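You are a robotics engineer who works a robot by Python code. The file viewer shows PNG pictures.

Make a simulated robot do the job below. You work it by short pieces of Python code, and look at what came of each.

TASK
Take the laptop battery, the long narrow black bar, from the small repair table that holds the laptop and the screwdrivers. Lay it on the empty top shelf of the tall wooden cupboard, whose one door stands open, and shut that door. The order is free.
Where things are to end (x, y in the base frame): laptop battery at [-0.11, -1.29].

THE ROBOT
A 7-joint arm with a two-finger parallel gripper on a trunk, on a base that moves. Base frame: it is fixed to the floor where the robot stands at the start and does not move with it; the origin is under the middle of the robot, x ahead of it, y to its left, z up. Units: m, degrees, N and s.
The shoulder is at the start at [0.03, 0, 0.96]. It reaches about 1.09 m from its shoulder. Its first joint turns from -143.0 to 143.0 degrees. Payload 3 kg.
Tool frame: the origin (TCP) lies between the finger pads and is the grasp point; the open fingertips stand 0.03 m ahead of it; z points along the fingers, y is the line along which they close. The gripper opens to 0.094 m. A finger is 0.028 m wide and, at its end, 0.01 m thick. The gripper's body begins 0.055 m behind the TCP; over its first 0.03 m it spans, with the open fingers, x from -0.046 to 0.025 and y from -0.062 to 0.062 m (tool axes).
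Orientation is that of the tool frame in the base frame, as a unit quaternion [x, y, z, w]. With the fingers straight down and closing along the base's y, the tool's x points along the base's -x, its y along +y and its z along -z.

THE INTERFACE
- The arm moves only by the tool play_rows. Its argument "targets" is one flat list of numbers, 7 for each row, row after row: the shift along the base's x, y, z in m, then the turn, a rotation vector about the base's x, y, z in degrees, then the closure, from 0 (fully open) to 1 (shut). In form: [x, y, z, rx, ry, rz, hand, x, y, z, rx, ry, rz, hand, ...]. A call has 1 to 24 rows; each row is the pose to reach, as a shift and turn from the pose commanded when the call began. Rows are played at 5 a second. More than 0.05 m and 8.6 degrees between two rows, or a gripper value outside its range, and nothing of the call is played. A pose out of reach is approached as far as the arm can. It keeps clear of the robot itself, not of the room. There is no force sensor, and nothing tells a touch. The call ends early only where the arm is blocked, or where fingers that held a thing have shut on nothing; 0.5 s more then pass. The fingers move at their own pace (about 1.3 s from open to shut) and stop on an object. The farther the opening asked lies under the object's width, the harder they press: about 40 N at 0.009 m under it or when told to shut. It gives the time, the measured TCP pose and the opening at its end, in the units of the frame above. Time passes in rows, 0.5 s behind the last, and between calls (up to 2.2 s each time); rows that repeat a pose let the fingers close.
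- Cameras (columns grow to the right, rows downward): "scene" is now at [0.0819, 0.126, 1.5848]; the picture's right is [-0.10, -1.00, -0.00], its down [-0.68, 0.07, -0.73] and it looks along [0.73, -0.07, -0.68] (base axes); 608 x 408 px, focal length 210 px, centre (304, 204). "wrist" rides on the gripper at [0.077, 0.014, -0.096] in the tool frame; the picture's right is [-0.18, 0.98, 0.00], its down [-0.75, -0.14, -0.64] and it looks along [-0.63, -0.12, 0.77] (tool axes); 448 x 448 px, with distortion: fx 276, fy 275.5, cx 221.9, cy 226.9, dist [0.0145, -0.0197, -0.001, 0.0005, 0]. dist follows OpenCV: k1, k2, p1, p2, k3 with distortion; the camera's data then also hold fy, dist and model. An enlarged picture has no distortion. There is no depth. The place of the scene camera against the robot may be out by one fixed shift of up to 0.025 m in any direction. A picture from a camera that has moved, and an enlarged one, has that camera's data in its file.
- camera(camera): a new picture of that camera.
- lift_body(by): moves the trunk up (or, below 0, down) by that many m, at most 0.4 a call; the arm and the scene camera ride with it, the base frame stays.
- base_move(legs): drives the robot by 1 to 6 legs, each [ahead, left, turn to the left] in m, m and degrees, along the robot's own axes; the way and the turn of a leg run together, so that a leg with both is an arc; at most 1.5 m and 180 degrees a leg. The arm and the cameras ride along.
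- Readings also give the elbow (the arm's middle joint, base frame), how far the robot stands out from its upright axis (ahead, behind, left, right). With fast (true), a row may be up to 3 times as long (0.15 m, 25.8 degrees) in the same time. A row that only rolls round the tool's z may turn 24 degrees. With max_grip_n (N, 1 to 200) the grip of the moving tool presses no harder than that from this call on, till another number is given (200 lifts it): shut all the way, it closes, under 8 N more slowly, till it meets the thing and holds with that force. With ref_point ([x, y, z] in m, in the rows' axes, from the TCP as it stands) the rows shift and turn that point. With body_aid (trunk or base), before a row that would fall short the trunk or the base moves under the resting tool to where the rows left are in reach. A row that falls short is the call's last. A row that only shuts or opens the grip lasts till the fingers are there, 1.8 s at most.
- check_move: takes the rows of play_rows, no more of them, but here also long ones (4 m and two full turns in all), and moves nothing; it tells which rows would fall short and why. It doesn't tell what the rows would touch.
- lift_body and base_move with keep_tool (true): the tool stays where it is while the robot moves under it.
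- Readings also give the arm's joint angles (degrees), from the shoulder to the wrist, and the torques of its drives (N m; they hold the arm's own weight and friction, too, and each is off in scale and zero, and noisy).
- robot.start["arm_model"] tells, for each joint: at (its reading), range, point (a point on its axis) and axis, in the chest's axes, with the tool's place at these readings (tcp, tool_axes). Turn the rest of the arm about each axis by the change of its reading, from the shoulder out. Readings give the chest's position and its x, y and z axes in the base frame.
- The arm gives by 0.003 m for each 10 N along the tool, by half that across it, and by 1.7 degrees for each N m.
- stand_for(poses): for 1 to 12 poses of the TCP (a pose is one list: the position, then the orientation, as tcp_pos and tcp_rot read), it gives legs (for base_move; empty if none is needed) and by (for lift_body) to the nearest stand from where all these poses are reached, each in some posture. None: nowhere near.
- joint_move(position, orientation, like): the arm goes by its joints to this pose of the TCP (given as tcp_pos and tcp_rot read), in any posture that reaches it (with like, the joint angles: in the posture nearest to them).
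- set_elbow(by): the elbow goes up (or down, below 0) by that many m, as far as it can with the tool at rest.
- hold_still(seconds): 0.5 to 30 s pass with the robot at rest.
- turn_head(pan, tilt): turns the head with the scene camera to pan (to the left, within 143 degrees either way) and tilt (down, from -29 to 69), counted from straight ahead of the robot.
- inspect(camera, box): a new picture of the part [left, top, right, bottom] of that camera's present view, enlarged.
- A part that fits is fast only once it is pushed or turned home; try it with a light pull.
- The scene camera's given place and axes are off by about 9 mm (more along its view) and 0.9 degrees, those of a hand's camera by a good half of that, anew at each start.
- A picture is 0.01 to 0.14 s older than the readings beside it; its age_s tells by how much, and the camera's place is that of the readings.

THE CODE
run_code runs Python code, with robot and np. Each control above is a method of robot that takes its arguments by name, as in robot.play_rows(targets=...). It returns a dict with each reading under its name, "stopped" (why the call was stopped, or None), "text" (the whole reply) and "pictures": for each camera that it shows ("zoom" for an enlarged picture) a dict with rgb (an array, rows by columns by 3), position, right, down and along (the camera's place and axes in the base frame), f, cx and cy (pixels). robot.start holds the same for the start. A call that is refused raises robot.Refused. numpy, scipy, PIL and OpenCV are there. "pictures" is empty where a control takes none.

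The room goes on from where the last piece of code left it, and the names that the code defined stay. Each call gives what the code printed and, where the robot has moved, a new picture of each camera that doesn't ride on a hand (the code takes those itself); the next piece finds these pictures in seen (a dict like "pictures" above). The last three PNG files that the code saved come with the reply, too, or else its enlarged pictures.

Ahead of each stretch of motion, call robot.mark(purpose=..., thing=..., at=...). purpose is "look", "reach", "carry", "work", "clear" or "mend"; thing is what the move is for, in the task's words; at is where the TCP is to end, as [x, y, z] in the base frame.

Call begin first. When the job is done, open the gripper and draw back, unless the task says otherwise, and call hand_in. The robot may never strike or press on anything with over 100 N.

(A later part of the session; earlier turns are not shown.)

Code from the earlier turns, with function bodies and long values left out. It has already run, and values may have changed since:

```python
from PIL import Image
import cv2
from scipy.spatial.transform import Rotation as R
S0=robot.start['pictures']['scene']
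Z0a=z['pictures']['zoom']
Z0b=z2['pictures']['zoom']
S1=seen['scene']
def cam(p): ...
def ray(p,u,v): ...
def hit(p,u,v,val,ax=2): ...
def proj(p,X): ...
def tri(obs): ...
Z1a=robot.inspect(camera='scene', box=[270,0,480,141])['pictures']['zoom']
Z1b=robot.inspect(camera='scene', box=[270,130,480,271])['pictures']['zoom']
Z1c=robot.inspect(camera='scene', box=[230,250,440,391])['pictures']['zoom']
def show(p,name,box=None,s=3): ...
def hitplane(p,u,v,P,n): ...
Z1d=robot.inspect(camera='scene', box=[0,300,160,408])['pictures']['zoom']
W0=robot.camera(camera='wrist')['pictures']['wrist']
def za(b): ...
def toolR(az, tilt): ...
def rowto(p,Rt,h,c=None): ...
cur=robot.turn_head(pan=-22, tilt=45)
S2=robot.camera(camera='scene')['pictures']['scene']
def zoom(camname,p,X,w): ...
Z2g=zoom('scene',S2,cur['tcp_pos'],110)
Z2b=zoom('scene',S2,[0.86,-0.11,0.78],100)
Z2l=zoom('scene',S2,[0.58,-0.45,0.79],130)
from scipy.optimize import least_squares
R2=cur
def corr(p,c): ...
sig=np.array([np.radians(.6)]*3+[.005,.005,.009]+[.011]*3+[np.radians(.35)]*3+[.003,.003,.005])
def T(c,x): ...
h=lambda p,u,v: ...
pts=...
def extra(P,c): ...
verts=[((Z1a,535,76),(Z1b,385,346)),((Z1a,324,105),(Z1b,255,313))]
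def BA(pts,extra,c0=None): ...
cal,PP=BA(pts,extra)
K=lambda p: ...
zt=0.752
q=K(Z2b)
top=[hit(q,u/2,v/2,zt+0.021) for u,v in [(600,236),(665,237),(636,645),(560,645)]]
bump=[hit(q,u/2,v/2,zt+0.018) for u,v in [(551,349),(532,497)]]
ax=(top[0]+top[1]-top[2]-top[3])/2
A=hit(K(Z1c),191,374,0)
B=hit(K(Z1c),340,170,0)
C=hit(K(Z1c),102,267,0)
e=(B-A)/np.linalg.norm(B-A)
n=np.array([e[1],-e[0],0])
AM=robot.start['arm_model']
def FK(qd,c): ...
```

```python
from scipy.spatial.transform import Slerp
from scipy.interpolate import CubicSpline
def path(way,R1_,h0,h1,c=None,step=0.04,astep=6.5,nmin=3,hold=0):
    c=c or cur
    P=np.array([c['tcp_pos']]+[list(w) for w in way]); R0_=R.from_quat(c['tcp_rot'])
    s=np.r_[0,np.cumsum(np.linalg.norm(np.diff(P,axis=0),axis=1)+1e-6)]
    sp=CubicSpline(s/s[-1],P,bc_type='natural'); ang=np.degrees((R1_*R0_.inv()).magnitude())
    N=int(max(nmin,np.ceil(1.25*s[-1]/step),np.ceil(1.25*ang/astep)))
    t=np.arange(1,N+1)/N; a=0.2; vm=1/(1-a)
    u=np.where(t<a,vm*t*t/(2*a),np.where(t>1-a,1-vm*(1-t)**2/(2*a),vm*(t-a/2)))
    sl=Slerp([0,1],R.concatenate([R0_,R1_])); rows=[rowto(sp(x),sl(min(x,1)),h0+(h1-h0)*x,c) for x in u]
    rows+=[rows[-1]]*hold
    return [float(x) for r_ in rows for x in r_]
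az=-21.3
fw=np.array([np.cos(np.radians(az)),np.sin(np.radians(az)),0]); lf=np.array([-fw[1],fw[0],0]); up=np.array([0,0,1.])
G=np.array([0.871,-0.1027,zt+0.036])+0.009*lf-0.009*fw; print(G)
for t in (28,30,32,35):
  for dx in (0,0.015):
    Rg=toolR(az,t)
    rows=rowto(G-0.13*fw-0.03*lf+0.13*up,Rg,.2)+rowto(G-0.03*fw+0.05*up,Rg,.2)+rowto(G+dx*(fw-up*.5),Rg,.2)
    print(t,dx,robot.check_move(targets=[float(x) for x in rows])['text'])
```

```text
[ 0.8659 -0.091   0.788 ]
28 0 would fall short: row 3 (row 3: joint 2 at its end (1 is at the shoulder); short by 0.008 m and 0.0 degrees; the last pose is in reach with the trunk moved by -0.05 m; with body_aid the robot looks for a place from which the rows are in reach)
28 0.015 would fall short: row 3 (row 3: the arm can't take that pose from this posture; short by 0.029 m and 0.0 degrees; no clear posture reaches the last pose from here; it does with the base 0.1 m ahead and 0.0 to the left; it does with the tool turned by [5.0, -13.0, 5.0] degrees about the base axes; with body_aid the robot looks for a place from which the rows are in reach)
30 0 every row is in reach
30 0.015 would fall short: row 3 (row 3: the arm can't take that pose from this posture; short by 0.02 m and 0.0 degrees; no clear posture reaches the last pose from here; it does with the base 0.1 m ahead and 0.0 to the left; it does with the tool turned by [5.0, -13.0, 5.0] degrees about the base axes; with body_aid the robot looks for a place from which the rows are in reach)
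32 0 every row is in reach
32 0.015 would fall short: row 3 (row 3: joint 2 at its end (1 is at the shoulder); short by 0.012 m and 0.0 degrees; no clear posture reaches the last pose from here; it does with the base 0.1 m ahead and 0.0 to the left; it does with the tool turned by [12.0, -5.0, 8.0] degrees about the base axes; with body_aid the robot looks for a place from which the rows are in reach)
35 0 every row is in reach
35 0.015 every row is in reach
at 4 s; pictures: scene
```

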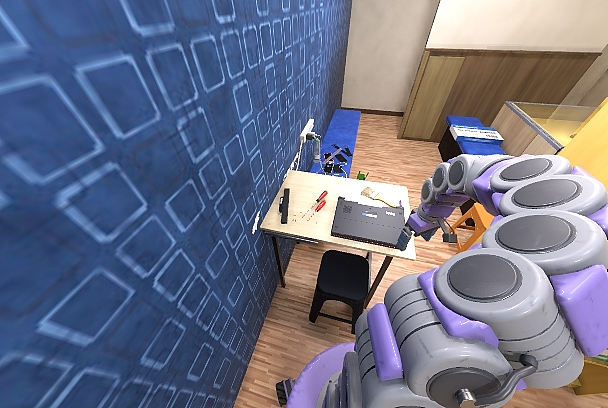

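```python
TILT=35; Rg=toolR(az,TILT)
P1=G-0.10*fw-0.015*lf+0.115*up
rows=path([[0.56,-0.19,0.975],P1],Rg,0,0.2)
print(len(rows)//7,robot.check_move(targets=rows)['text'])
robot.mark(purpose='reach',thing='laptop battery',at=[float(x) for x in G])
cur=robot.play_rows(targets=rows); print(cur['text']); R3=cur
def pic(name):
    p=robot.camera(camera=name)['pictures'][name]; p['cam']=name; p['hd']=cur['robot x, y, heading'][2]; return p
def zoom(p,X,w):
    u,v=proj(K(p),X) if len(X)==3 else X
    H,W=p['rgb'].shape[:2]; hh=w*H/W
    l=min(max(u-w/2,0),W-w); t=min(max(v-hh/2,0),H-hh)
    q=robot.inspect(camera=p['cam'],box=[int(l),int(t),int(l+w),int(t+hh)])['pictures']['zoom']; q['cam']=p['cam'];q['hd']=p['hd']; return q
W3=pic('wrist');S3=pic('scene');Z3=zoom(S3,G,100)
show(W3,'a.png',None,2);show(Z3,'b.png',None,2)
```

```text
18 every row is in reach
time: 8.3
tcp_pos: [0.7661, -0.0666, 0.9049]
tcp_rot: [0.177, 0.937, -0.055, 0.296]
gripper_width: 0.076
joint angles: [11.2, 19.7, -9.0, 17.3, -20.1, 6.7, 45.4]
joint torques: [-0.75, -18.18, 1.91, -4.2, -0.31, -0.44, -0.16]
elbow: [0.4667, -0.0024, 1.2488]
joints allow a turn about the tool's z of: [130.0, -220.0]
trunk travel left (down, up): [-0.051, 0.339]
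robot x, y, heading: [-0.0019, -0.0007, -0.1]
stands out: [0.81, 0.265, 0.235, 0.235]
chest position: [0.0025, 0.0016, 1.043]
chest axes: [[1.0, -0.0001, -0.0031], [0.0, 1.0, -0.0003], [0.0031, 0.0003, 1.0]]
head pan, tilt: [-21.9, 44.9]
at 8 s; pictures: scene, a.png, b.png
```

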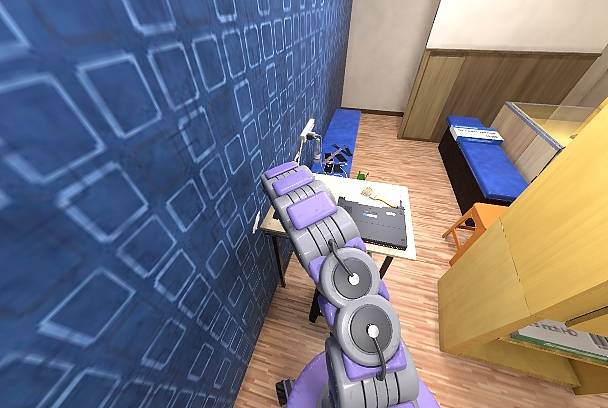

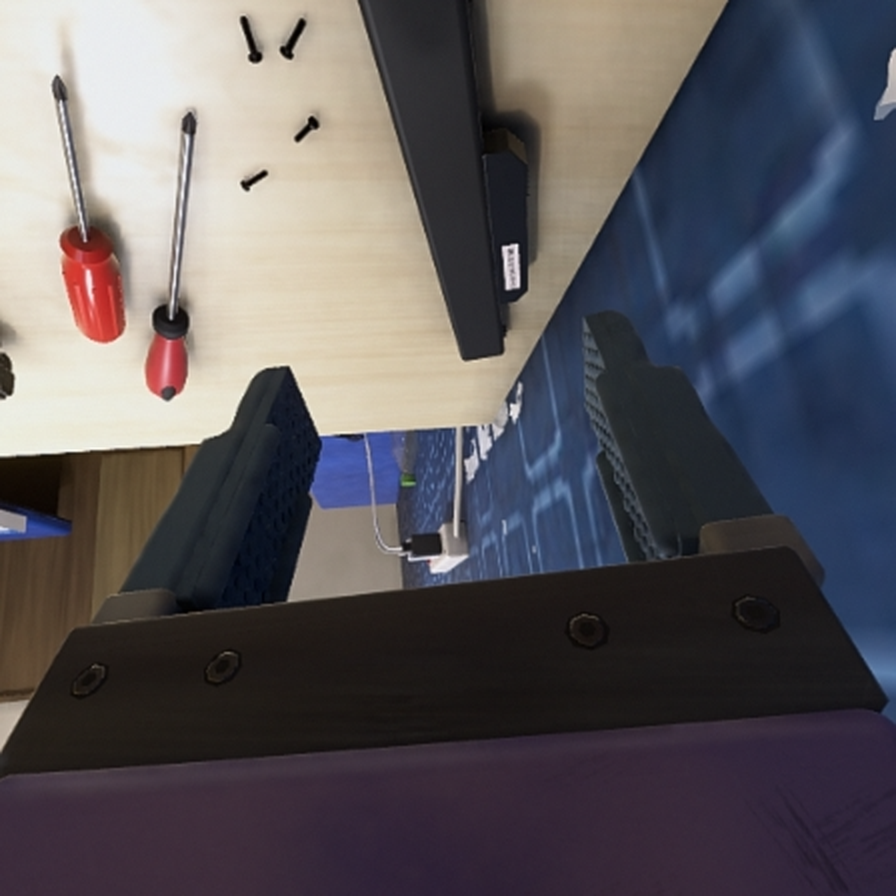

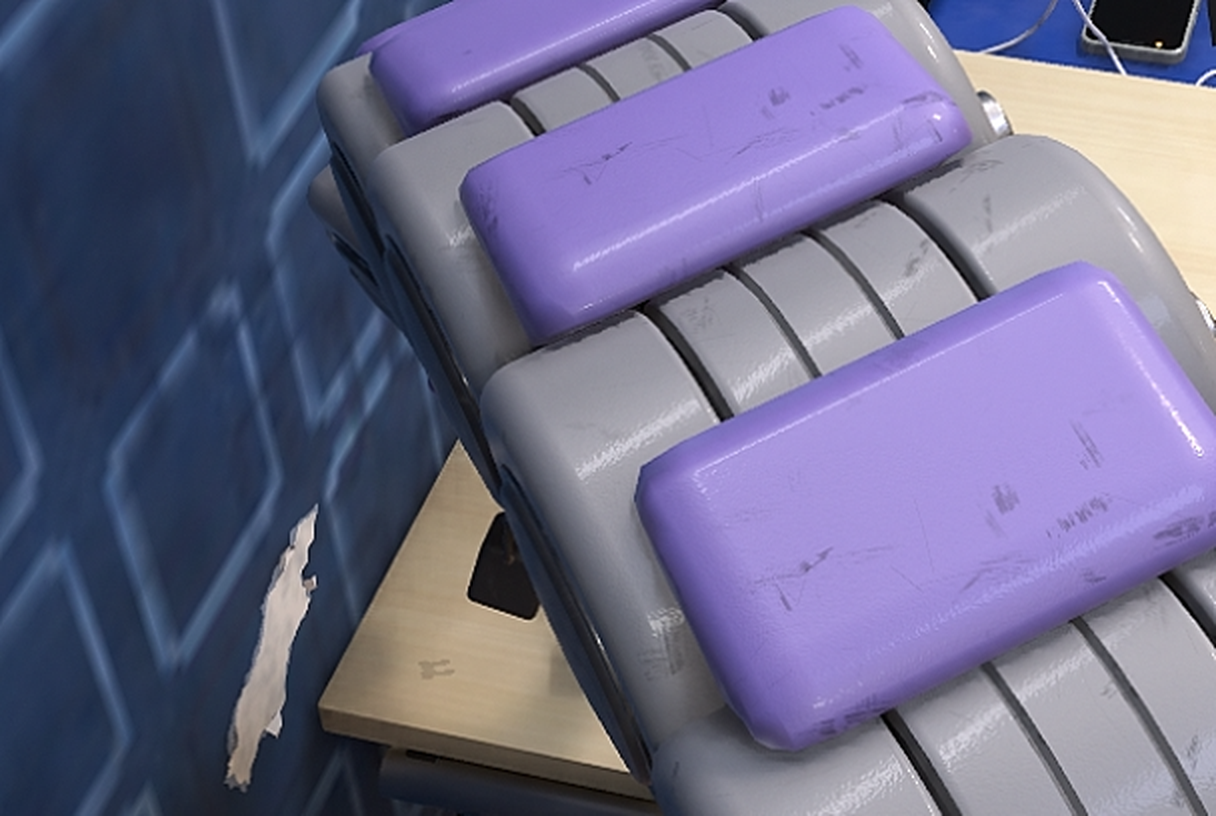

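```python
pts.update({
 'sc1':[h(W3,255,57),h(Z2b,737,619)],
 'sc2':[h(W3,287,52),h(Z2b,711,619)],
 'sc3':[h(W3,313,123),h(Z2b,718,568)],
 'sc4':[h(W3,246,185),h(Z2b,811,529)],
 'tip1':[h(W3,57,75),h(Z2b,880,633)],
 'tip2':[h(W3,190,112),h(Z2b,815,594)],
 'BL':[h(W3,504,353),h(Z2b,601,236)],
 'BR':[h(W3,462,360),h(Z2b,664,236)],
 'L1':[h(W3,518,243),h(Z2b,551,418)],
 'L2':[h(W3,506,290),h(Z2b,577,357)],
 'bmp':[h(W3,509,150),h(Z2b,547,517)],
 'bmpb':[h(W3,507,128),h(Z2b,548,532)],
 'fcorner':[h(W3,493,424),h(Z2b,668,14)],
})
extra0=extra
def extra1(P,c): return extra0(P,c)+[(P[k][2]-P['sc1'][2])/.0005 for k in ('sc2','sc3','sc4')]+[(P['sc1'][2]-.0025-P[k][2])/.002 for k in ('tc','fcorner')]
cal,PP=BA(pts,extra1,cal); print(cal)
```

```text
cost 8.476649994407005 c/sig [ 0.8167 -1.3387  0.3511 -0.9455  0.2121  1.3985 -0.1601 -0.6866 -0.5463
  0.9735 -0.2214  0.3383  0.0168 -0.2244 -0.6383]
s1 [ 0.6627 -0.4922  0.7835] [0.0025 0.0023 0.0032]
s2 [ 0.5161 -0.3843  0.7832] [0.0022 0.0016 0.0032]
s3 [ 0.7652 -0.3831  0.7835] [0.003  0.0023 0.0033]
lab [ 0.5993 -0.4886  0.7835] [0.0024 0.0022 0.0033]
lab2 [ 0.6387 -0.4327  0.7834] [0.0026 0.002  0.0032]
lab3 [ 0.5763 -0.5798  0.7837] [0.0025 0.0028 0.0033]
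tc [ 0.3553 -0.5256  0.7505] [0.0017 0.0021 0.0032]
b1 [ 0.3077 -0.3518  1.0667] [0.0017 0.0007 0.002 ]
b2 [ 0.3077 -0.3695  1.0666] [0.0017 0.0005 0.002 ]
b3 [ 0.3076 -0.4126  1.0665] [0.0017 0.0005 0.002 ]
b4 [ 0.3076 -0.4302  1.0664] [0.0017 0.0007 0.002 ]
f1 [ 0.319  -0.3471 -0.0006] [0.0056 0.0067 0.005 ]
ft [ 0.3183 -0.4385  0.9734] [0.0016 0.0013 0.0018]
ft2 [ 0.3311 -0.3344  0.9727] [0.0017 0.0018 0.0019]
sc1 [ 0.761  -0.1195  0.7527] [0.002  0.0017 0.0027]
sc2 [ 0.7659 -0.1095  0.7527] [0.0021 0.0016 0.0028]
sc3 [ 0.7919 -0.1219  0.7527] [0.0022 0.0018 0.0028]
sc4 [ 0.7984 -0.1669  0.7527] [0.0022 0.0021 0.0027]
tip1 [ 0.7242 -0.1694  0.7611] [0.0018 0.002  0.0027]
tip2 [ 0.7623 -0.1551  0.7521] [0.0022 0.0022 0.0032]
BL [ 1.0054 -0.1383  0.7663] [0.0055 0.0026 0.0038]
BR [ 0.9931 -0.1664  0.7669] [0.0051 0.0027 0.0037]
L1 [ 0.8897 -0.0792  0.7696] [0.0071 0.0025 0.0057]
L2 [ 0.9236 -0.101   0.7702] [0.0059 0.0024 0.0045]
bmp [ 0.8289 -0.0583  0.7738] [0.0124 0.0037 0.0123]
bmpb [ 0.8349 -0.0593  0.7576] [0.0155 0.0045 0.0161]
fcorner [ 1.1899 -0.233   0.7503] [0.0083 0.0049 0.0033]
[ 0.0086 -0.014   0.0037 -0.0047  0.0011  0.0126 -0.0018 -0.0076 -0.006
  0.0059 -0.0014  0.0021  0.0001 -0.0007 -0.0032]
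at 8 s; pictures: none, as the robot has not moved
```

```python
zt=0.7505
q=K(Z2b)
top=[hit(q,u/2,v/2,zt+0.020) for u,v in [(600,236),(665,237),(636,645),(560,645)]]
bump=[hit(q,u/2,v/2,zt+0.018) for u,v in [(551,349),(532,497)]]
ax=(top[0]+top[1]-top[2]-top[3])/2;ctr=np.mean(top,0);print(np.linalg.norm(ax),np.degrees(np.arctan2(ax[1],ax[0])),ctr)
loc=lambda X:np.array([(X-ctr)@fw,(X-ctr)@lf,X[2]])
print([loc(x) for x in top+bump])
print([loc(hit(K(W3),u/2,v/2,zt+zz)) for u,v,zz in [(504,353,.02),(462,360,.02),(358,0,.018),(466,0,.02),(527,166,.018),(528,290,.018),(729,0,0),(560,300,0)]])
G=ctr+0.009*lf-0.010*fw;G[2]=zt+0.0355;print(G)
P2=G-0.015*fw+0.04*up
rows=path([P2],Rg,.2,.2,step=0.035)
robot.mark(purpose='reach',thing='laptop battery',at=[float(x) for x in G])
print(robot.check_move(targets=rows)['text'])
```

```text
0.25745832843961614 -21.322597277784645 [ 0.8745 -0.1043  0.7705]
[array([0.1294, 0.0156, 0.7705]), array([ 0.1281, -0.0157,  0.7705]), array([-0.129 , -0.0155,  0.7705]), array([-0.1285,  0.0156,  0.7705]), array([0.052 , 0.0334, 0.7685]), array([-0.0424,  0.0344,  0.7685])]
[array([0.1254, 0.0157, 0.7705]), array([ 0.1253, -0.0143,  0.7705]), array([-0.1203, -0.014 ,  0.7685]), array([-0.1145,  0.0165,  0.7705]), array([-0.0431,  0.0338,  0.7685]), array([0.0517, 0.0335, 0.7685]), array([-0.0799,  0.1058,  0.7505]), array([0.1017, 0.057 , 0.7505])]
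[ 0.8684 -0.0922  0.786 ]
every row is in reach
at 8 s; pictures: scene
```

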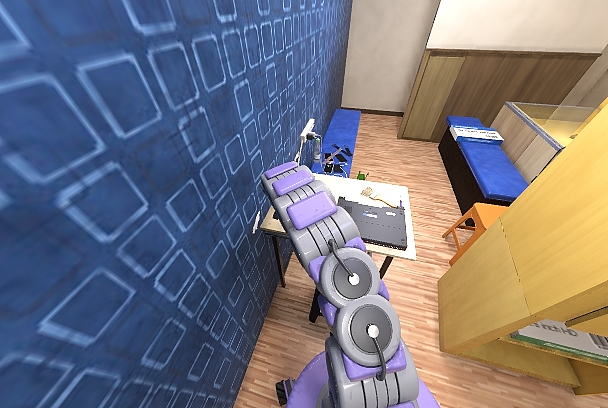

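```python
cur=robot.play_rows(targets=rows); print(cur['text']); R4=cur
W4=pic('wrist')
def ov(p,Xs,name,s=2):
    im=cv2.resize(p['rgb'],None,fx=s,fy=s,interpolation=cv2.INTER_CUBIC); im=(255*(im/255.)**0.7).astype(np.uint8)
    for X in Xs:
        u,v=proj(K(p),X)*s
        if abs(u)<1e4 and abs(v)<1e4: cv2.circle(im,(int(u),int(v)),3,(0,255,0),1)
    Image.fromarray(im).save(name)
ov(W4,top+bump+[PP[k] for k in ('L1','L2','fcorner')]+[T(cur,[sx*.013,sy*.038,.03]) for sx in (-1,1) for sy in (-1,1)],'a.png')
Z4=zoom(W4,(235,130),200);ov(Z4,[],'b.png')
```

```text
time: 9.9
tcp_pos: [0.8524, -0.087, 0.8251]
tcp_rot: [0.177, 0.937, -0.055, 0.296]
gripper_width: 0.076
joint angles: [9.5, 28.6, -4.9, 6.8, -20.2, 11.9, 35.1]
joint torques: [-0.81, -20.84, 0.43, -6.88, -0.57, -0.16, -0.09]
elbow: [0.5231, -0.0317, 1.1228]
joints allow a turn about the tool's z of: [160.0, -210.0]
trunk travel left (down, up): [-0.051, 0.339]
robot x, y, heading: [-0.0018, -0.0007, -0.1]
stands out: [0.897, 0.265, 0.235, 0.235]
chest position: [0.0033, 0.0006, 1.0444]
chest axes: [[1.0, 0.0001, -0.0036], [-0.0001, 1.0, 0.0], [0.0036, 0.0, 1.0]]
head pan, tilt: [-21.9, 44.9]
at 10 s; pictures: scene, a.png, b.png
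```

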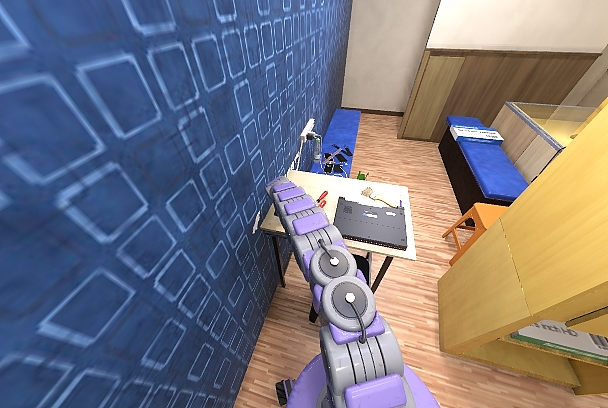

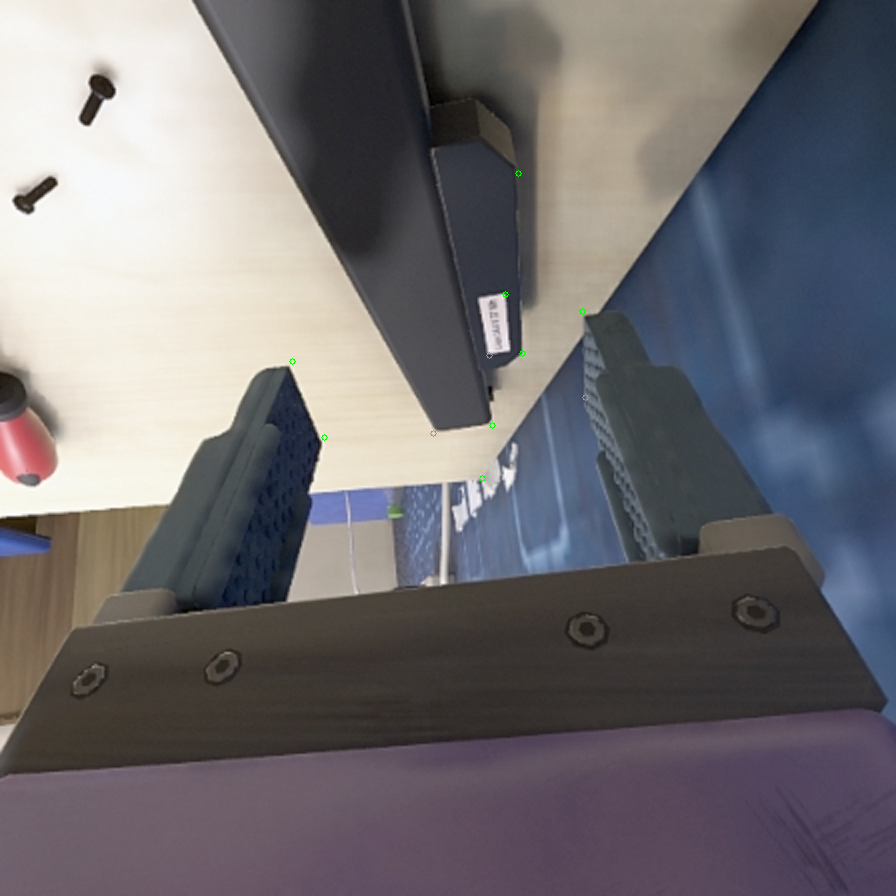

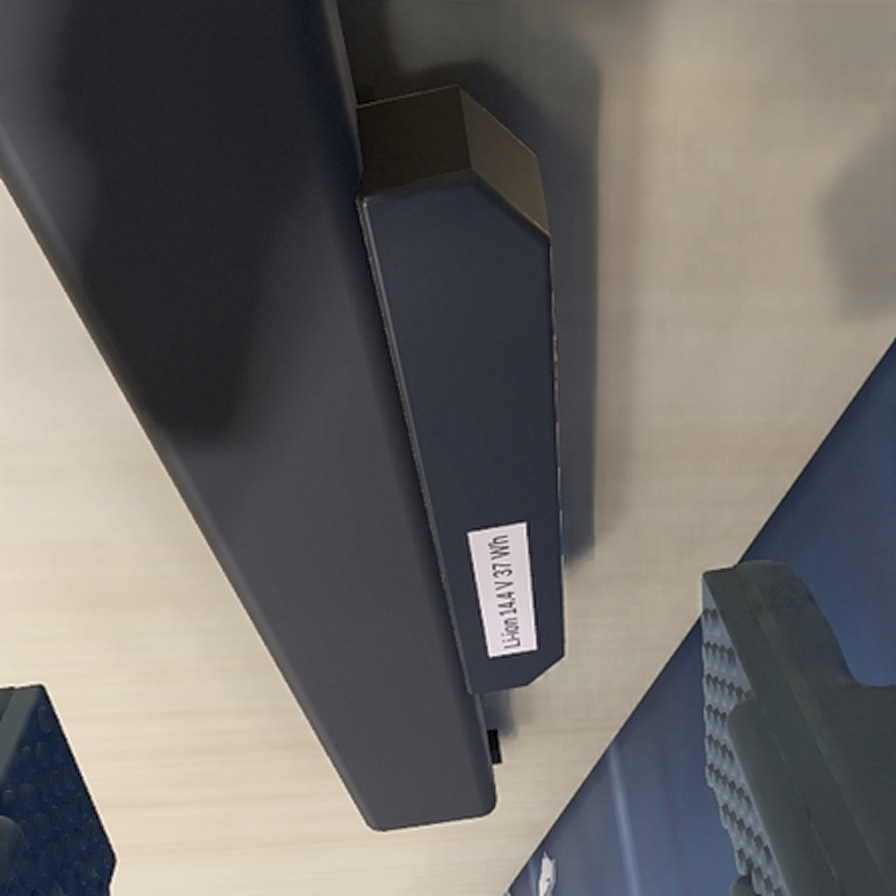

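```python
pts['sc3'].append(h(W4,102,87)); pts['sc4'].append(h(W4,23,204))
pts['L1'].append(h(Z4,527,521)); pts['L2'].append(h(Z4,488,658))
pts['bmp'].append(h(Z4,472,170)); pts['bmpb'].append(h(Z4,459,86))
pts['BL'].append(h(Z4,496,813)); pts['BR'].append(h(Z4,371,831))
pts['bmp2']=[h(Z4,550,236),h(W3,527,166),h(Z2b,532,499)]
cal,PP=BA(pts,extra1,cal); print(cal)
print([loc(PP[k]) for k in ('BL','BR','bmp','bmp2','bmpb')])
print([loc(hit(K(W4),u/2,v/2,zz)) for u,v,zz in [(195,0,.766),(350,270,.766),(818,0,.7505),(650,240,.7505)]])
```

```text
bmp2 wrist [ 0.0531 -1.0888]
cost 13.152142290212225 c/sig [ 0.6193 -1.3743  0.3192 -0.854  -0.1078  1.5412 -0.2527 -0.662  -0.4605
  1.5748 -0.3995  0.1902  0.0168  0.0286 -0.7364]
s1 [ 0.6628 -0.4928  0.7824] [0.0024 0.002  0.0029]
s2 [ 0.516  -0.3848  0.7822] [0.0021 0.0013 0.0029]
s3 [ 0.7655 -0.3834  0.7825] [0.0029 0.0019 0.003 ]
lab [ 0.5994 -0.4893  0.7824] [0.0023 0.0018 0.003 ]
lab2 [ 0.6387 -0.4332  0.7823] [0.0024 0.0017 0.003 ]
lab3 [ 0.5763 -0.5806  0.7827] [0.0023 0.0024 0.003 ]
tc [ 0.3544 -0.5257  0.7511] [0.0016 0.0016 0.0027]
b1 [ 0.3076 -0.352   1.0675] [0.0017 0.0007 0.0019]
b2 [ 0.3076 -0.3696  1.0674] [0.0017 0.0005 0.0019]
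b3 [ 0.3075 -0.4125  1.0673] [0.0017 0.0005 0.0019]
b4 [ 0.3075 -0.43    1.0672] [0.0017 0.0007 0.0019]
f1 [ 0.3156 -0.3477 -0.0006] [0.0051 0.0064 0.005 ]
ft [ 0.3183 -0.4388  0.9736] [0.0016 0.0013 0.0018]
ft2 [ 0.331  -0.3346  0.9728] [0.0017 0.0017 0.0019]
sc1 [ 0.7597 -0.119   0.7535] [0.0017 0.0011 0.0019]
sc2 [ 0.7646 -0.1091  0.7535] [0.0017 0.0011 0.002 ]
sc3 [ 0.7904 -0.1213  0.7535] [0.0016 0.0011 0.002 ]
sc4 [ 0.7966 -0.1664  0.7536] [0.0015 0.0014 0.0019]
tip1 [ 0.7232 -0.1693  0.7615] [0.0017 0.0018 0.0026]
tip2 [ 0.7613 -0.155   0.7524] [0.0021 0.002  0.0031]
BL [ 1.0004 -0.137   0.7686] [0.0036 0.0018 0.0022]
BR [ 0.9898 -0.1652  0.7682] [0.0033 0.0019 0.0022]
L1 [ 0.8884 -0.0789  0.7697] [0.0042 0.0016 0.0031]
L2 [ 0.9215 -0.101   0.7705] [0.0036 0.0016 0.0025]
bmp [ 0.8317 -0.0589  0.7697] [0.0064 0.0024 0.0068]
bmpb [ 0.8302 -0.0583  0.7616] [0.005  0.0019 0.0058]
fcorner [ 1.1857 -0.2316  0.751 ] [0.0077 0.0044 0.0028]
bmp2 [ 0.8453 -0.0567  0.7678] [0.0099 0.0029 0.0093]
[ 0.0065 -0.0144  0.0033 -0.0043 -0.0005  0.0139 -0.0028 -0.0073 -0.0051
  0.0096 -0.0024  0.0012  0.0001  0.0001 -0.0037]
[array([0.1292, 0.0152, 0.7686]), array([ 0.1296, -0.0148,  0.7682]), array([-0.0563,  0.0267,  0.7697]), array([-0.0444,  0.0337,  0.7678]), array([-0.0579,  0.0267,  0.7616])]
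[array([-0.0903, -0.0146,  0.766 ]), array([-0.0165, -0.0138,  0.766 ]), array([-0.0534,  0.0982,  0.7505]), array([0.0195, 0.0787, 0.7505])]
at 10 s; pictures: none, as the robot has not moved
```

```python
G=ctr+0.0095*lf-0.010*fw;G[2]=0.7862
rows=path([G],Rg,.2,.2,step=0.02)
rows+=rows[-7:]+rows[-7:-1]+[1.0]
robot.mark(purpose='reach',thing='laptop battery',at=[float(x) for x in G])
cur=robot.play_rows(targets=rows); print(cur['text']); R5=cur
W5=pic('wrist'); ov(W5,top+bump+[PP[k] for k in ('L1','L2','fcorner')],'a.png')
```

```text
time: 13.1
tcp_pos: [0.8695, -0.0916, 0.7867]
tcp_rot: [0.175, 0.937, -0.06, 0.297]
gripper_width: 0.0484
joint angles: [9.6, 32.6, -4.7, 2.0, -20.1, 14.2, 31.6]
joint torques: [-1.17, -20.44, -1.13, -7.97, -0.51, -0.23, -0.15]
elbow: [0.53, -0.0322, 1.0607]
joints allow a turn about the tool's z of: [150.0, -200.0]
trunk travel left (down, up): [-0.051, 0.339]
robot x, y, heading: [-0.0019, -0.0007, -0.1]
stands out: [0.909, 0.265, 0.235, 0.235]
chest position: [0.0034, 0.0007, 1.0444]
chest axes: [[1.0, 0.0, -0.0038], [0.0, 1.0, -0.0001], [0.0038, 0.0001, 1.0]]
head pan, tilt: [-21.9, 44.9]
at 13 s; pictures: scene, a.png
```

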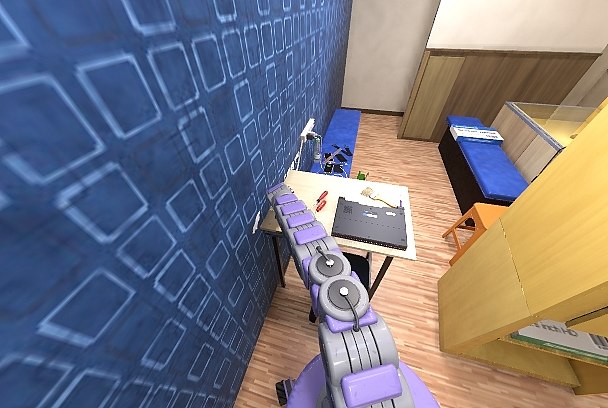

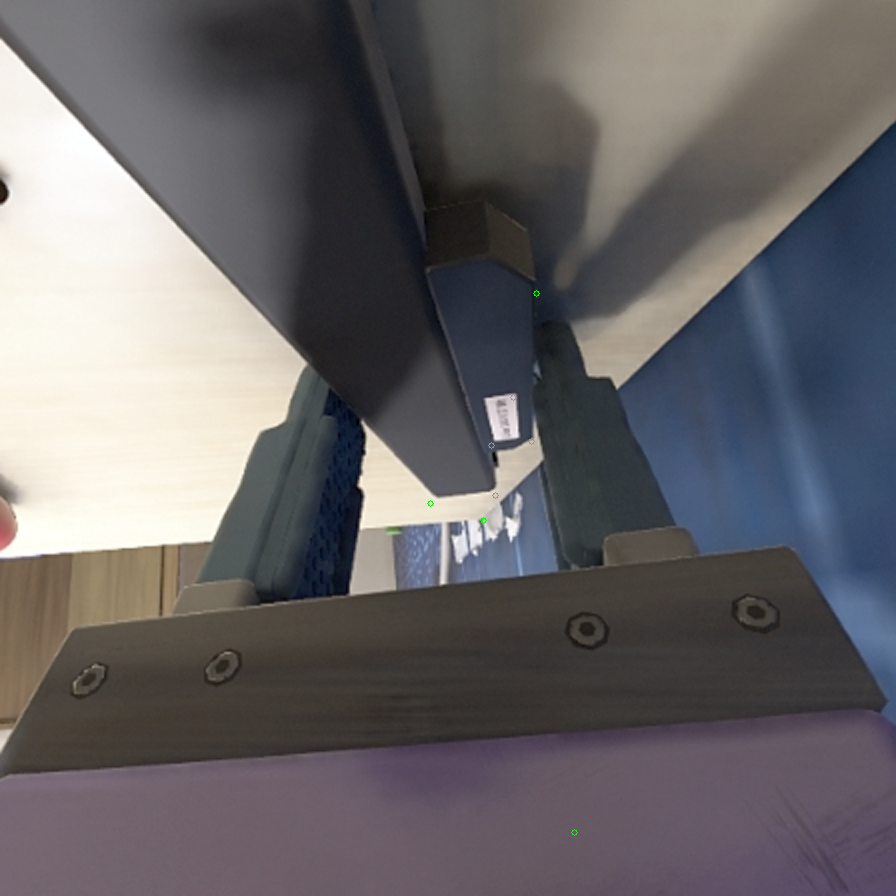

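```python
Pc=np.array([0.46,0.0,1.15]); Rc=toolR(0,TILT)
g=np.array(cur['tcp_pos'])
rows=path([g+[-0.006,-0.002,0.04],g+[-0.05,-0.004,0.13],[0.66,-0.055,1.05],Pc],Rg,1,1,step=0.042)
# turn the hand only once it is clear of the table
rr=np.array(rows).reshape(-1,7); N=len(rr)
dR=(Rc*R.from_quat(cur['tcp_rot']).inv()).as_rotvec(degrees=True)
for i in range(N):
    u=np.clip((i-4)/(N-5),0,1); rr[i,3:6]=dR*(3*u*u-2*u**3)
rows=[float(x) for x in rr.ravel()]
ck=robot.check_move(targets=rows)['text']; print(N,ck)
if ck.startswith('every'):
    robot.mark(purpose='carry',thing='laptop battery',at=[float(x) for x in Pc])
    cur=robot.play_rows(targets=rows); print(cur['text']); R6=cur
    W6=pic('wrist'); ov(W6,[],'a.png')
```

```text
18 every row is in reach
time: 17.2
tcp_pos: [0.4596, 0.0, 1.1507]
tcp_rot: [-0.001, 0.954, 0.003, 0.299]
gripper_width: 0.0484
joint angles: [-0.9, -2.9, 3.4, 33.2, -17.3, 7.3, 14.0]
joint torques: [0.16, -10.23, -0.23, -8.22, -0.36, -1.71, -0.16]
elbow: [0.1414, -0.019, 1.4802]
joints allow a turn about the tool's z of: [140.0, -220.0]
trunk travel left (down, up): [-0.051, 0.339]
robot x, y, heading: [-0.002, -0.0007, -0.1]
stands out: [0.488, 0.265, 0.235, 0.235]
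chest position: [0.0014, 0.0001, 1.0442]
chest axes: [[1.0, 0.0, -0.0014], [0.0, 1.0, -0.0004], [0.0014, 0.0004, 1.0]]
head pan, tilt: [-21.9, 44.9]
at 17 s; pictures: scene, a.png
```

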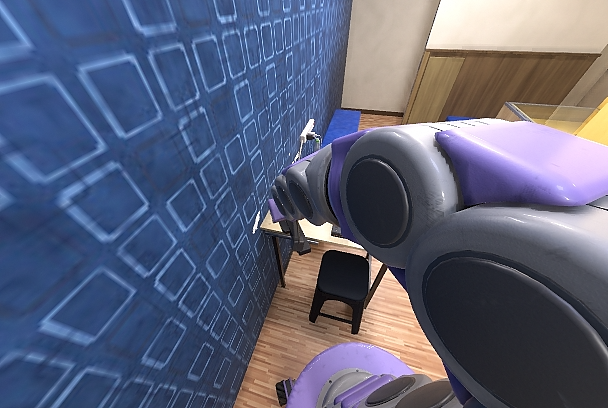

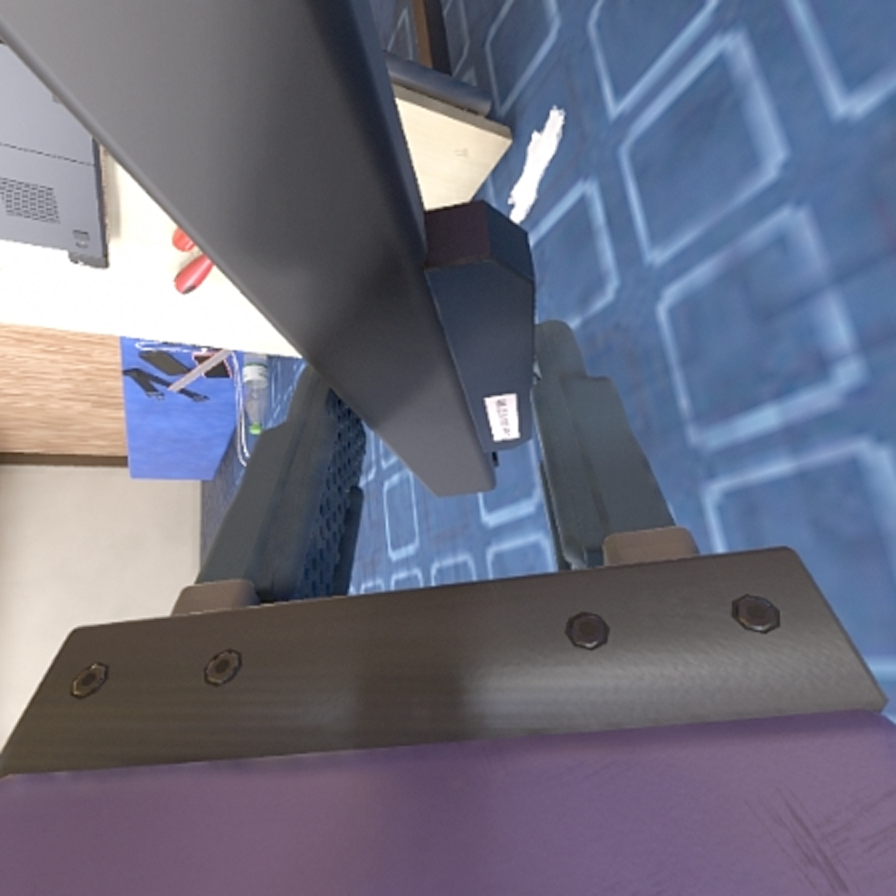

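```python
robot.mark(purpose='look',thing='floor on the way to the cupboard',at=cur['tcp_pos'])
cur=robot.turn_head(pan=-135,tilt=42); R7=cur
S7=pic('scene')
circ=lambda c,r_=0.27:[np.array([c[0]+r_*np.cos(a),c[1]+r_*np.sin(a),0]) for a in np.linspace(0,2*np.pi,24)]
ov(S7,circ((-0.75,-0.26))+circ((-0.78,-0.75))+circ((-1.05,-0.85))+[A,B],'a.png')
```

```text
at 19 s; pictures: scene, a.png
```

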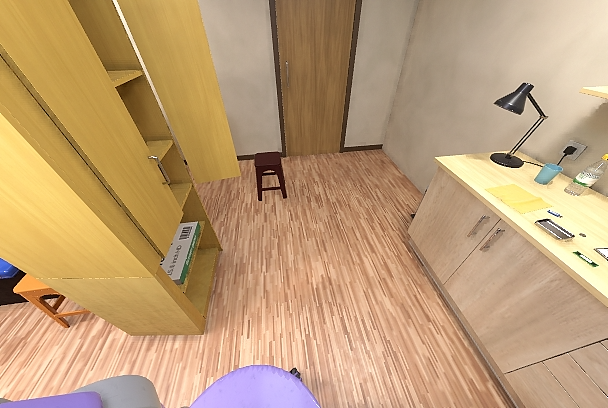

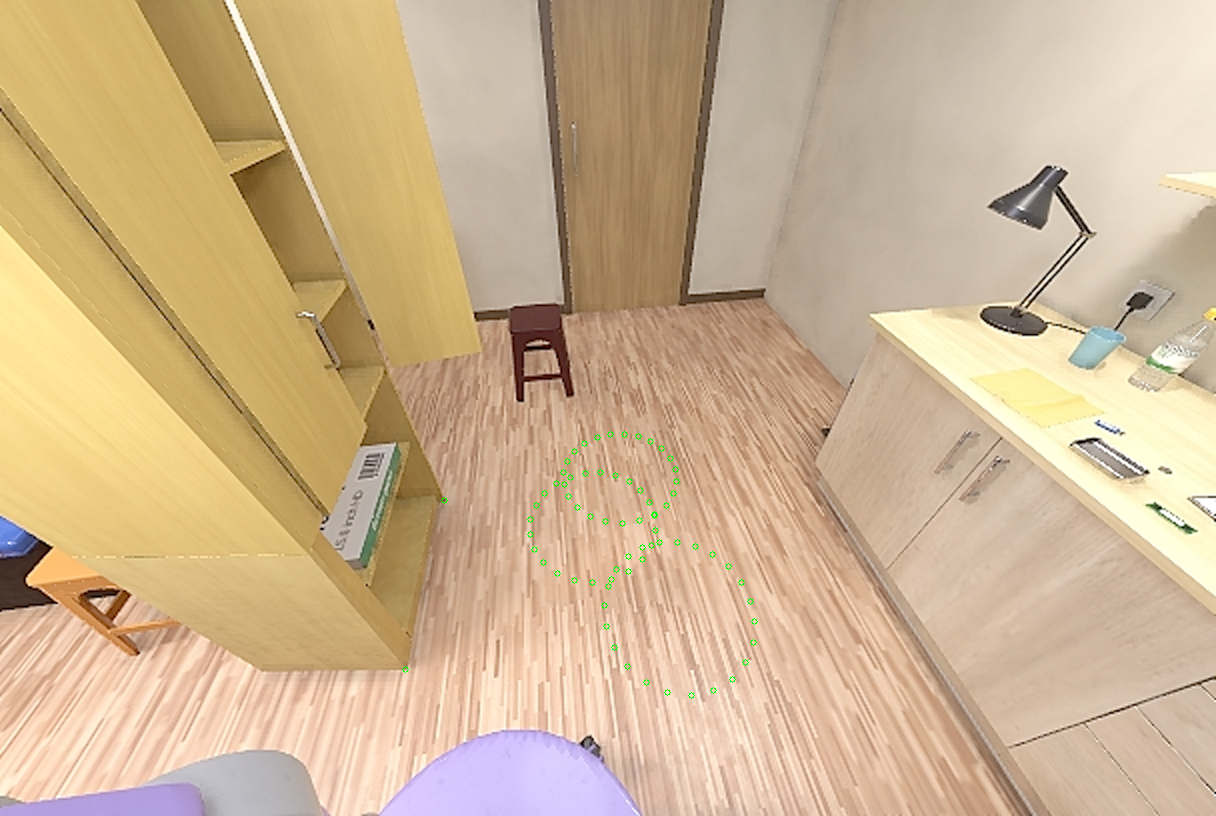

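```python
Z7a=zoom(S7,(180,290),150); Z7b=zoom(S7,(185,135),210)
ov(Z7a,[A,B],'a.png');ov(Z7b,[],'b.png')
cl=lambda X:np.array([(np.array(X)-A)@e,(np.array(X)-A)@n,X[2]])
for nm,u,v,zz in [('side',818,480,0),('side',1025,812,0),('sidetop',870,316,0.9),('sidetop',1215,590,0.9),('stool',520,400,0),('stool',571,395,0),('stool',530,362,0),('wall',480,320,0),('wall',765,297,0),('back',262,671,0),('A',407,669,0),('B',442,499,0)]:
    X=hit(K(S7),u/2,v/2,zz);print(nm,X,cl(X))
```

```text
side [-1.6798 -0.1673 -0.    ] [ 0.6113  1.7281 -0.    ]
side [-0.9853  0.7294  0.    ] [-0.5226  1.7495  0.    ]
sidetop [-1.5279 -0.2245  0.9   ] [0.5607 1.5739 0.9   ]
sidetop [-1.0145  0.4983  0.9   ] [-0.3243  1.6273  0.9   ]
stool [-1.0352 -1.6407  0.    ] [1.3549 0.302  0.    ]
stool [-1.2722 -1.4648  0.    ] [1.3665 0.5968 0.    ]
stool [-1.3037 -1.9053  0.    ] [1.7293 0.3452 0.    ]
wall [-1.366  -2.6051  0.    ] [ 2.3135 -0.0452  0.    ]
wall [-3.1521 -1.2881  0.    ] [2.4077 2.172  0.    ]
back [ 0.3937 -1.1097  0.    ] [ 0.0451 -0.4781  0.    ]
A [ 0.0462 -0.7732  0.    ] [0.001  0.0037 0.    ]
B [-0.3743 -1.3228  0.    ] [ 0.6927 -0.0135  0.    ]
at 19 s; pictures: a.png, b.png
```

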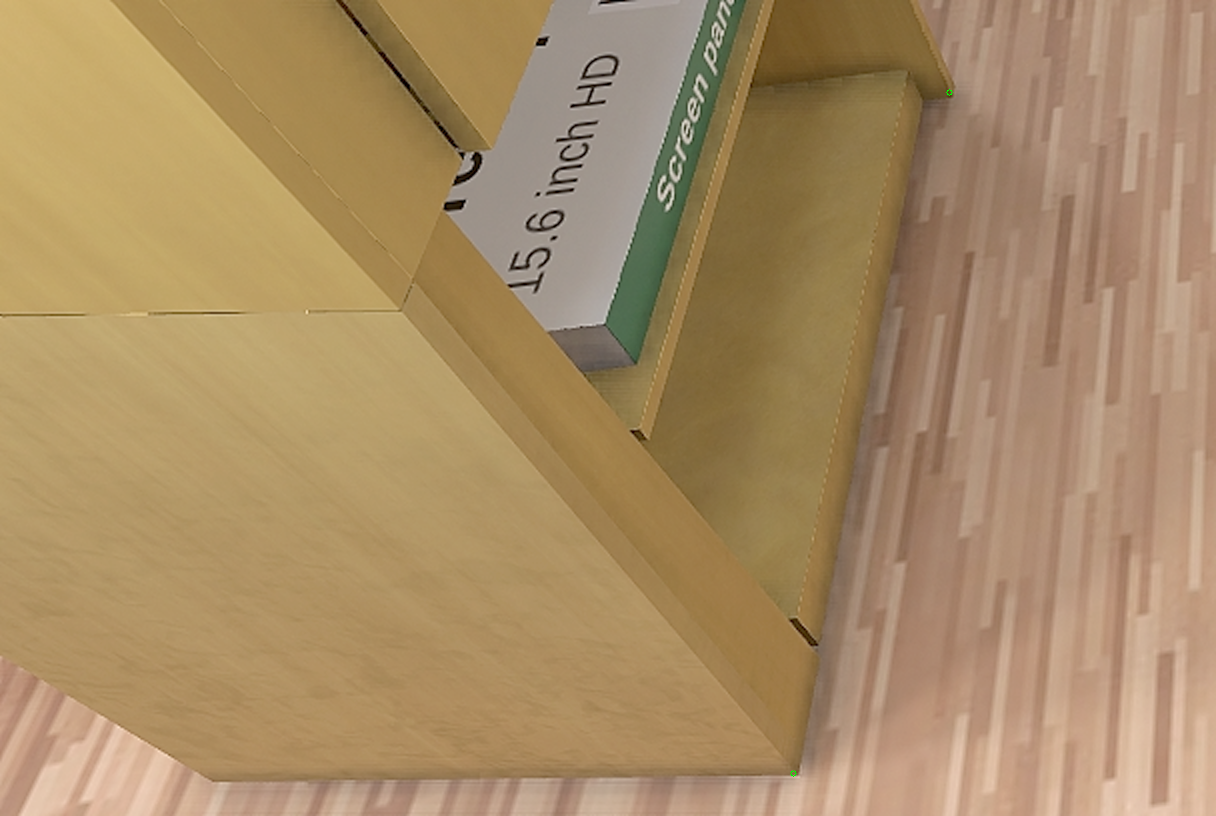

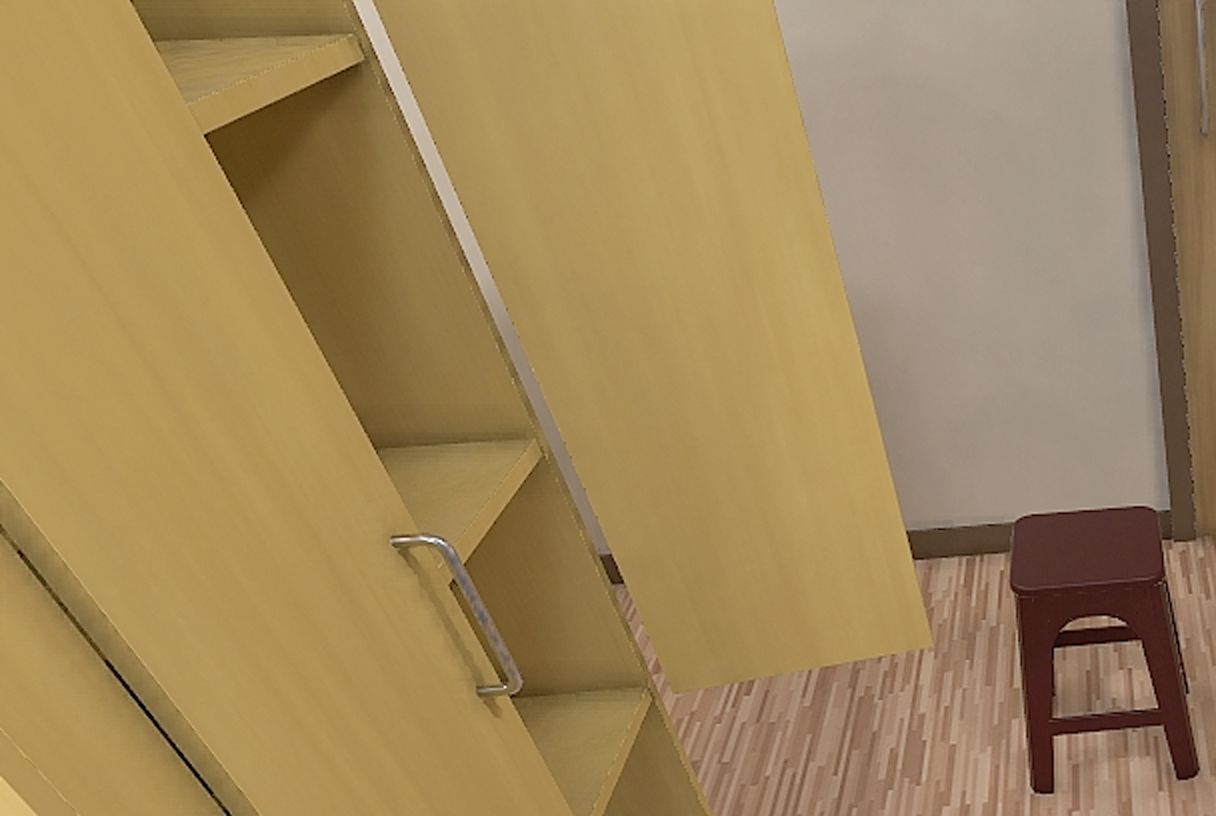

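```python
def leg(xy,hd,frm=None):
    x,y,h0=frm or cur['robot x, y, heading']; th=np.radians(hd-h0)
    D=R.from_euler('z',-h0,degrees=True).apply([xy[0]-x,xy[1]-y,0])[:2]
    if abs(th)>1e-6:
        V=np.array([[np.sin(th),-(1-np.cos(th))],[1-np.cos(th),np.sin(th)]])/th; D=np.linalg.solve(V,D)
    return [float(D[0]),float(D[1]),float(hd-h0)]
def tcp_after(xy,hd):
    x,y,h0=cur['robot x, y, heading']
    return [float(v) for v in R.from_euler('z',hd-h0,degrees=True).apply(np.array(cur['tcp_pos'])-[x,y,0])+[xy[0],xy[1],0]]
w1=A+0.15*e+0.97*n; L=leg(w1,-40); print(w1,L)
robot.mark(purpose='carry',thing='laptop battery',at=tcp_after(w1,-40))
cur=robot.base_move(legs=[L]); print(cur['text'])
robot.mark(purpose='look',thing='top shelf of the cupboard',at=cur['tcp_pos'])
cur=robot.turn_head(pan=-12,tilt=20); R8=cur
S8=pic('scene'); W8=pic('wrist'); ov(S8,[A,B],'a.png'); ov(W8,[A,B],'b.png')
```

```text
[-0.8    -0.2833  0.    ] [-0.6661986152871956, -0.5501324616391452, -39.9]
time: 24.2
tcp_pos: [-0.45, -0.5904, 1.1504]
tcp_rot: [0.333, 0.895, -0.102, 0.28]
gripper_width: 0.0484
joint angles: [-0.9, -2.9, 3.4, 33.2, -17.3, 7.3, 14.0]
joint torques: [-0.37, -9.72, -0.61, -8.61, -0.31, -1.78, -0.1]
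elbow: [-0.7012, -0.4014, 1.4792]
trunk travel left (down, up): [-0.052, 0.338]
robot x, y, heading: [-0.797, -0.2912, -40.9]
stands out: [0.488, 0.295, 0.263, 0.254]
chest position: [-0.7971, -0.2922, 1.0439]
chest axes: [[0.7575, -0.6528, -0.0011], [0.6528, 0.7575, -0.0001], [0.0009, -0.0007, 1.0]]
head pan, tilt: [-135.1, 42.1]
at 27 s; pictures: scene, a.png, b.png
```

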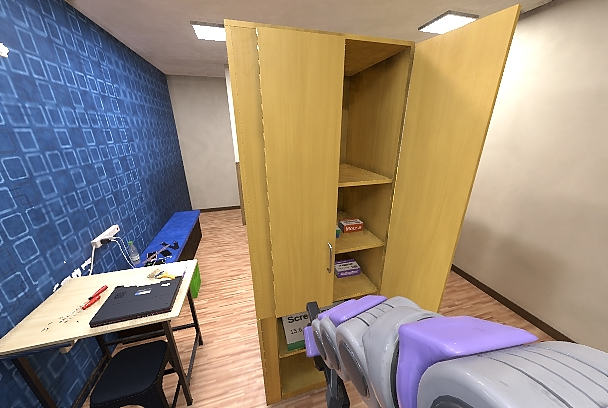

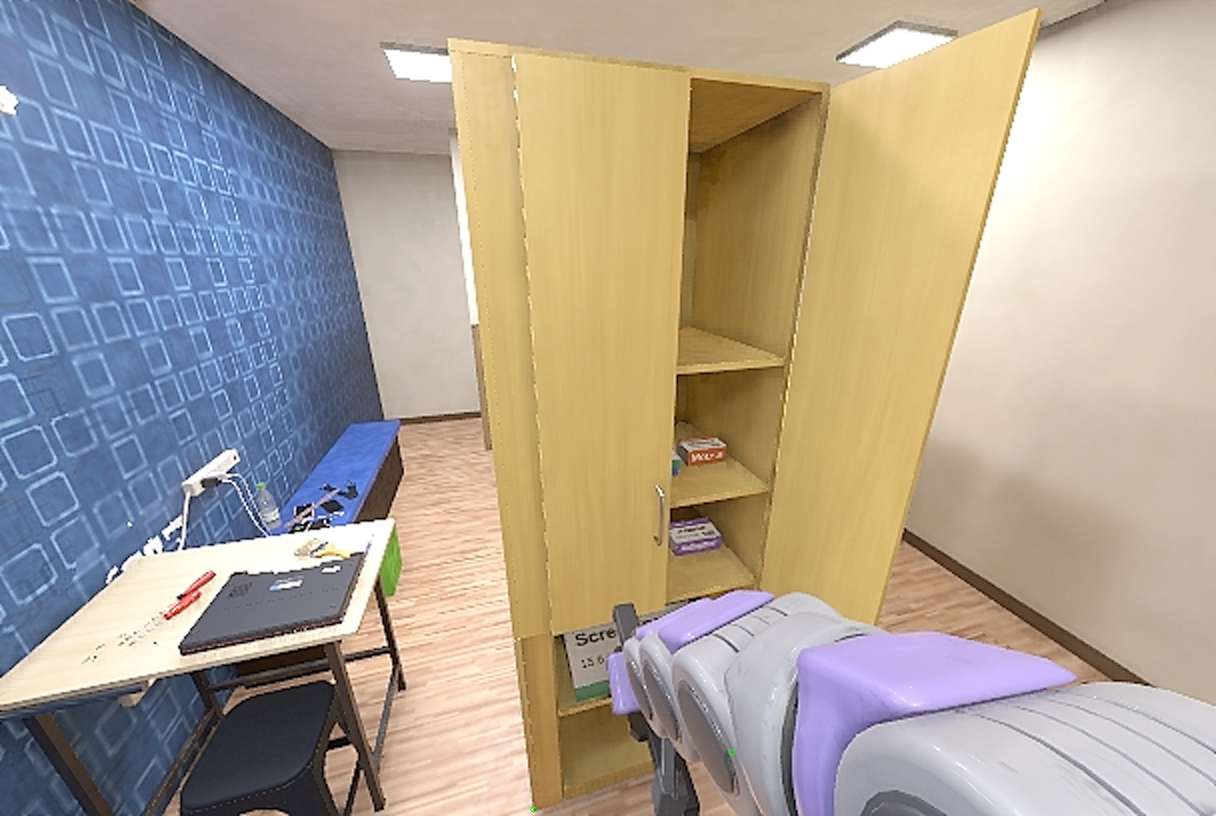

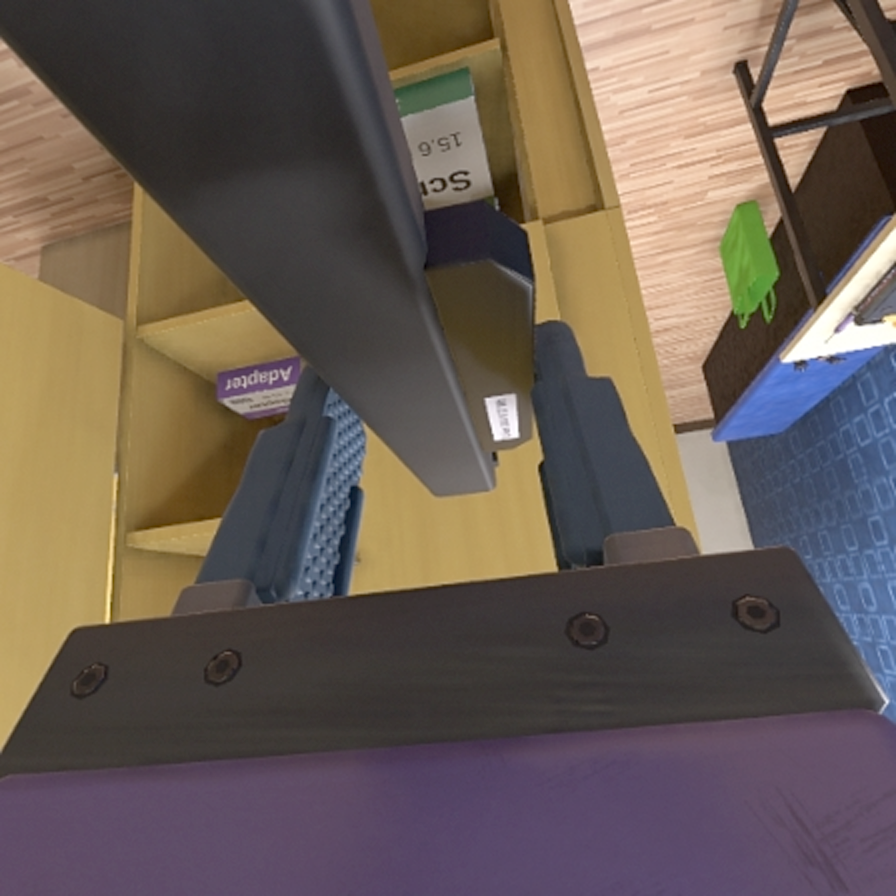

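```python
Z8a=zoom(S8,(430,60),200); Z8b=zoom(S8,(365,232),225); Z8c=zoom(S8,(290,360),150)
ov(Z8a,[],'a.png');ov(Z8b,[],'b.png');ov(Z8c,[],'c.png')
```

```text
at 27 s; pictures: a.png, b.png, c.png
```

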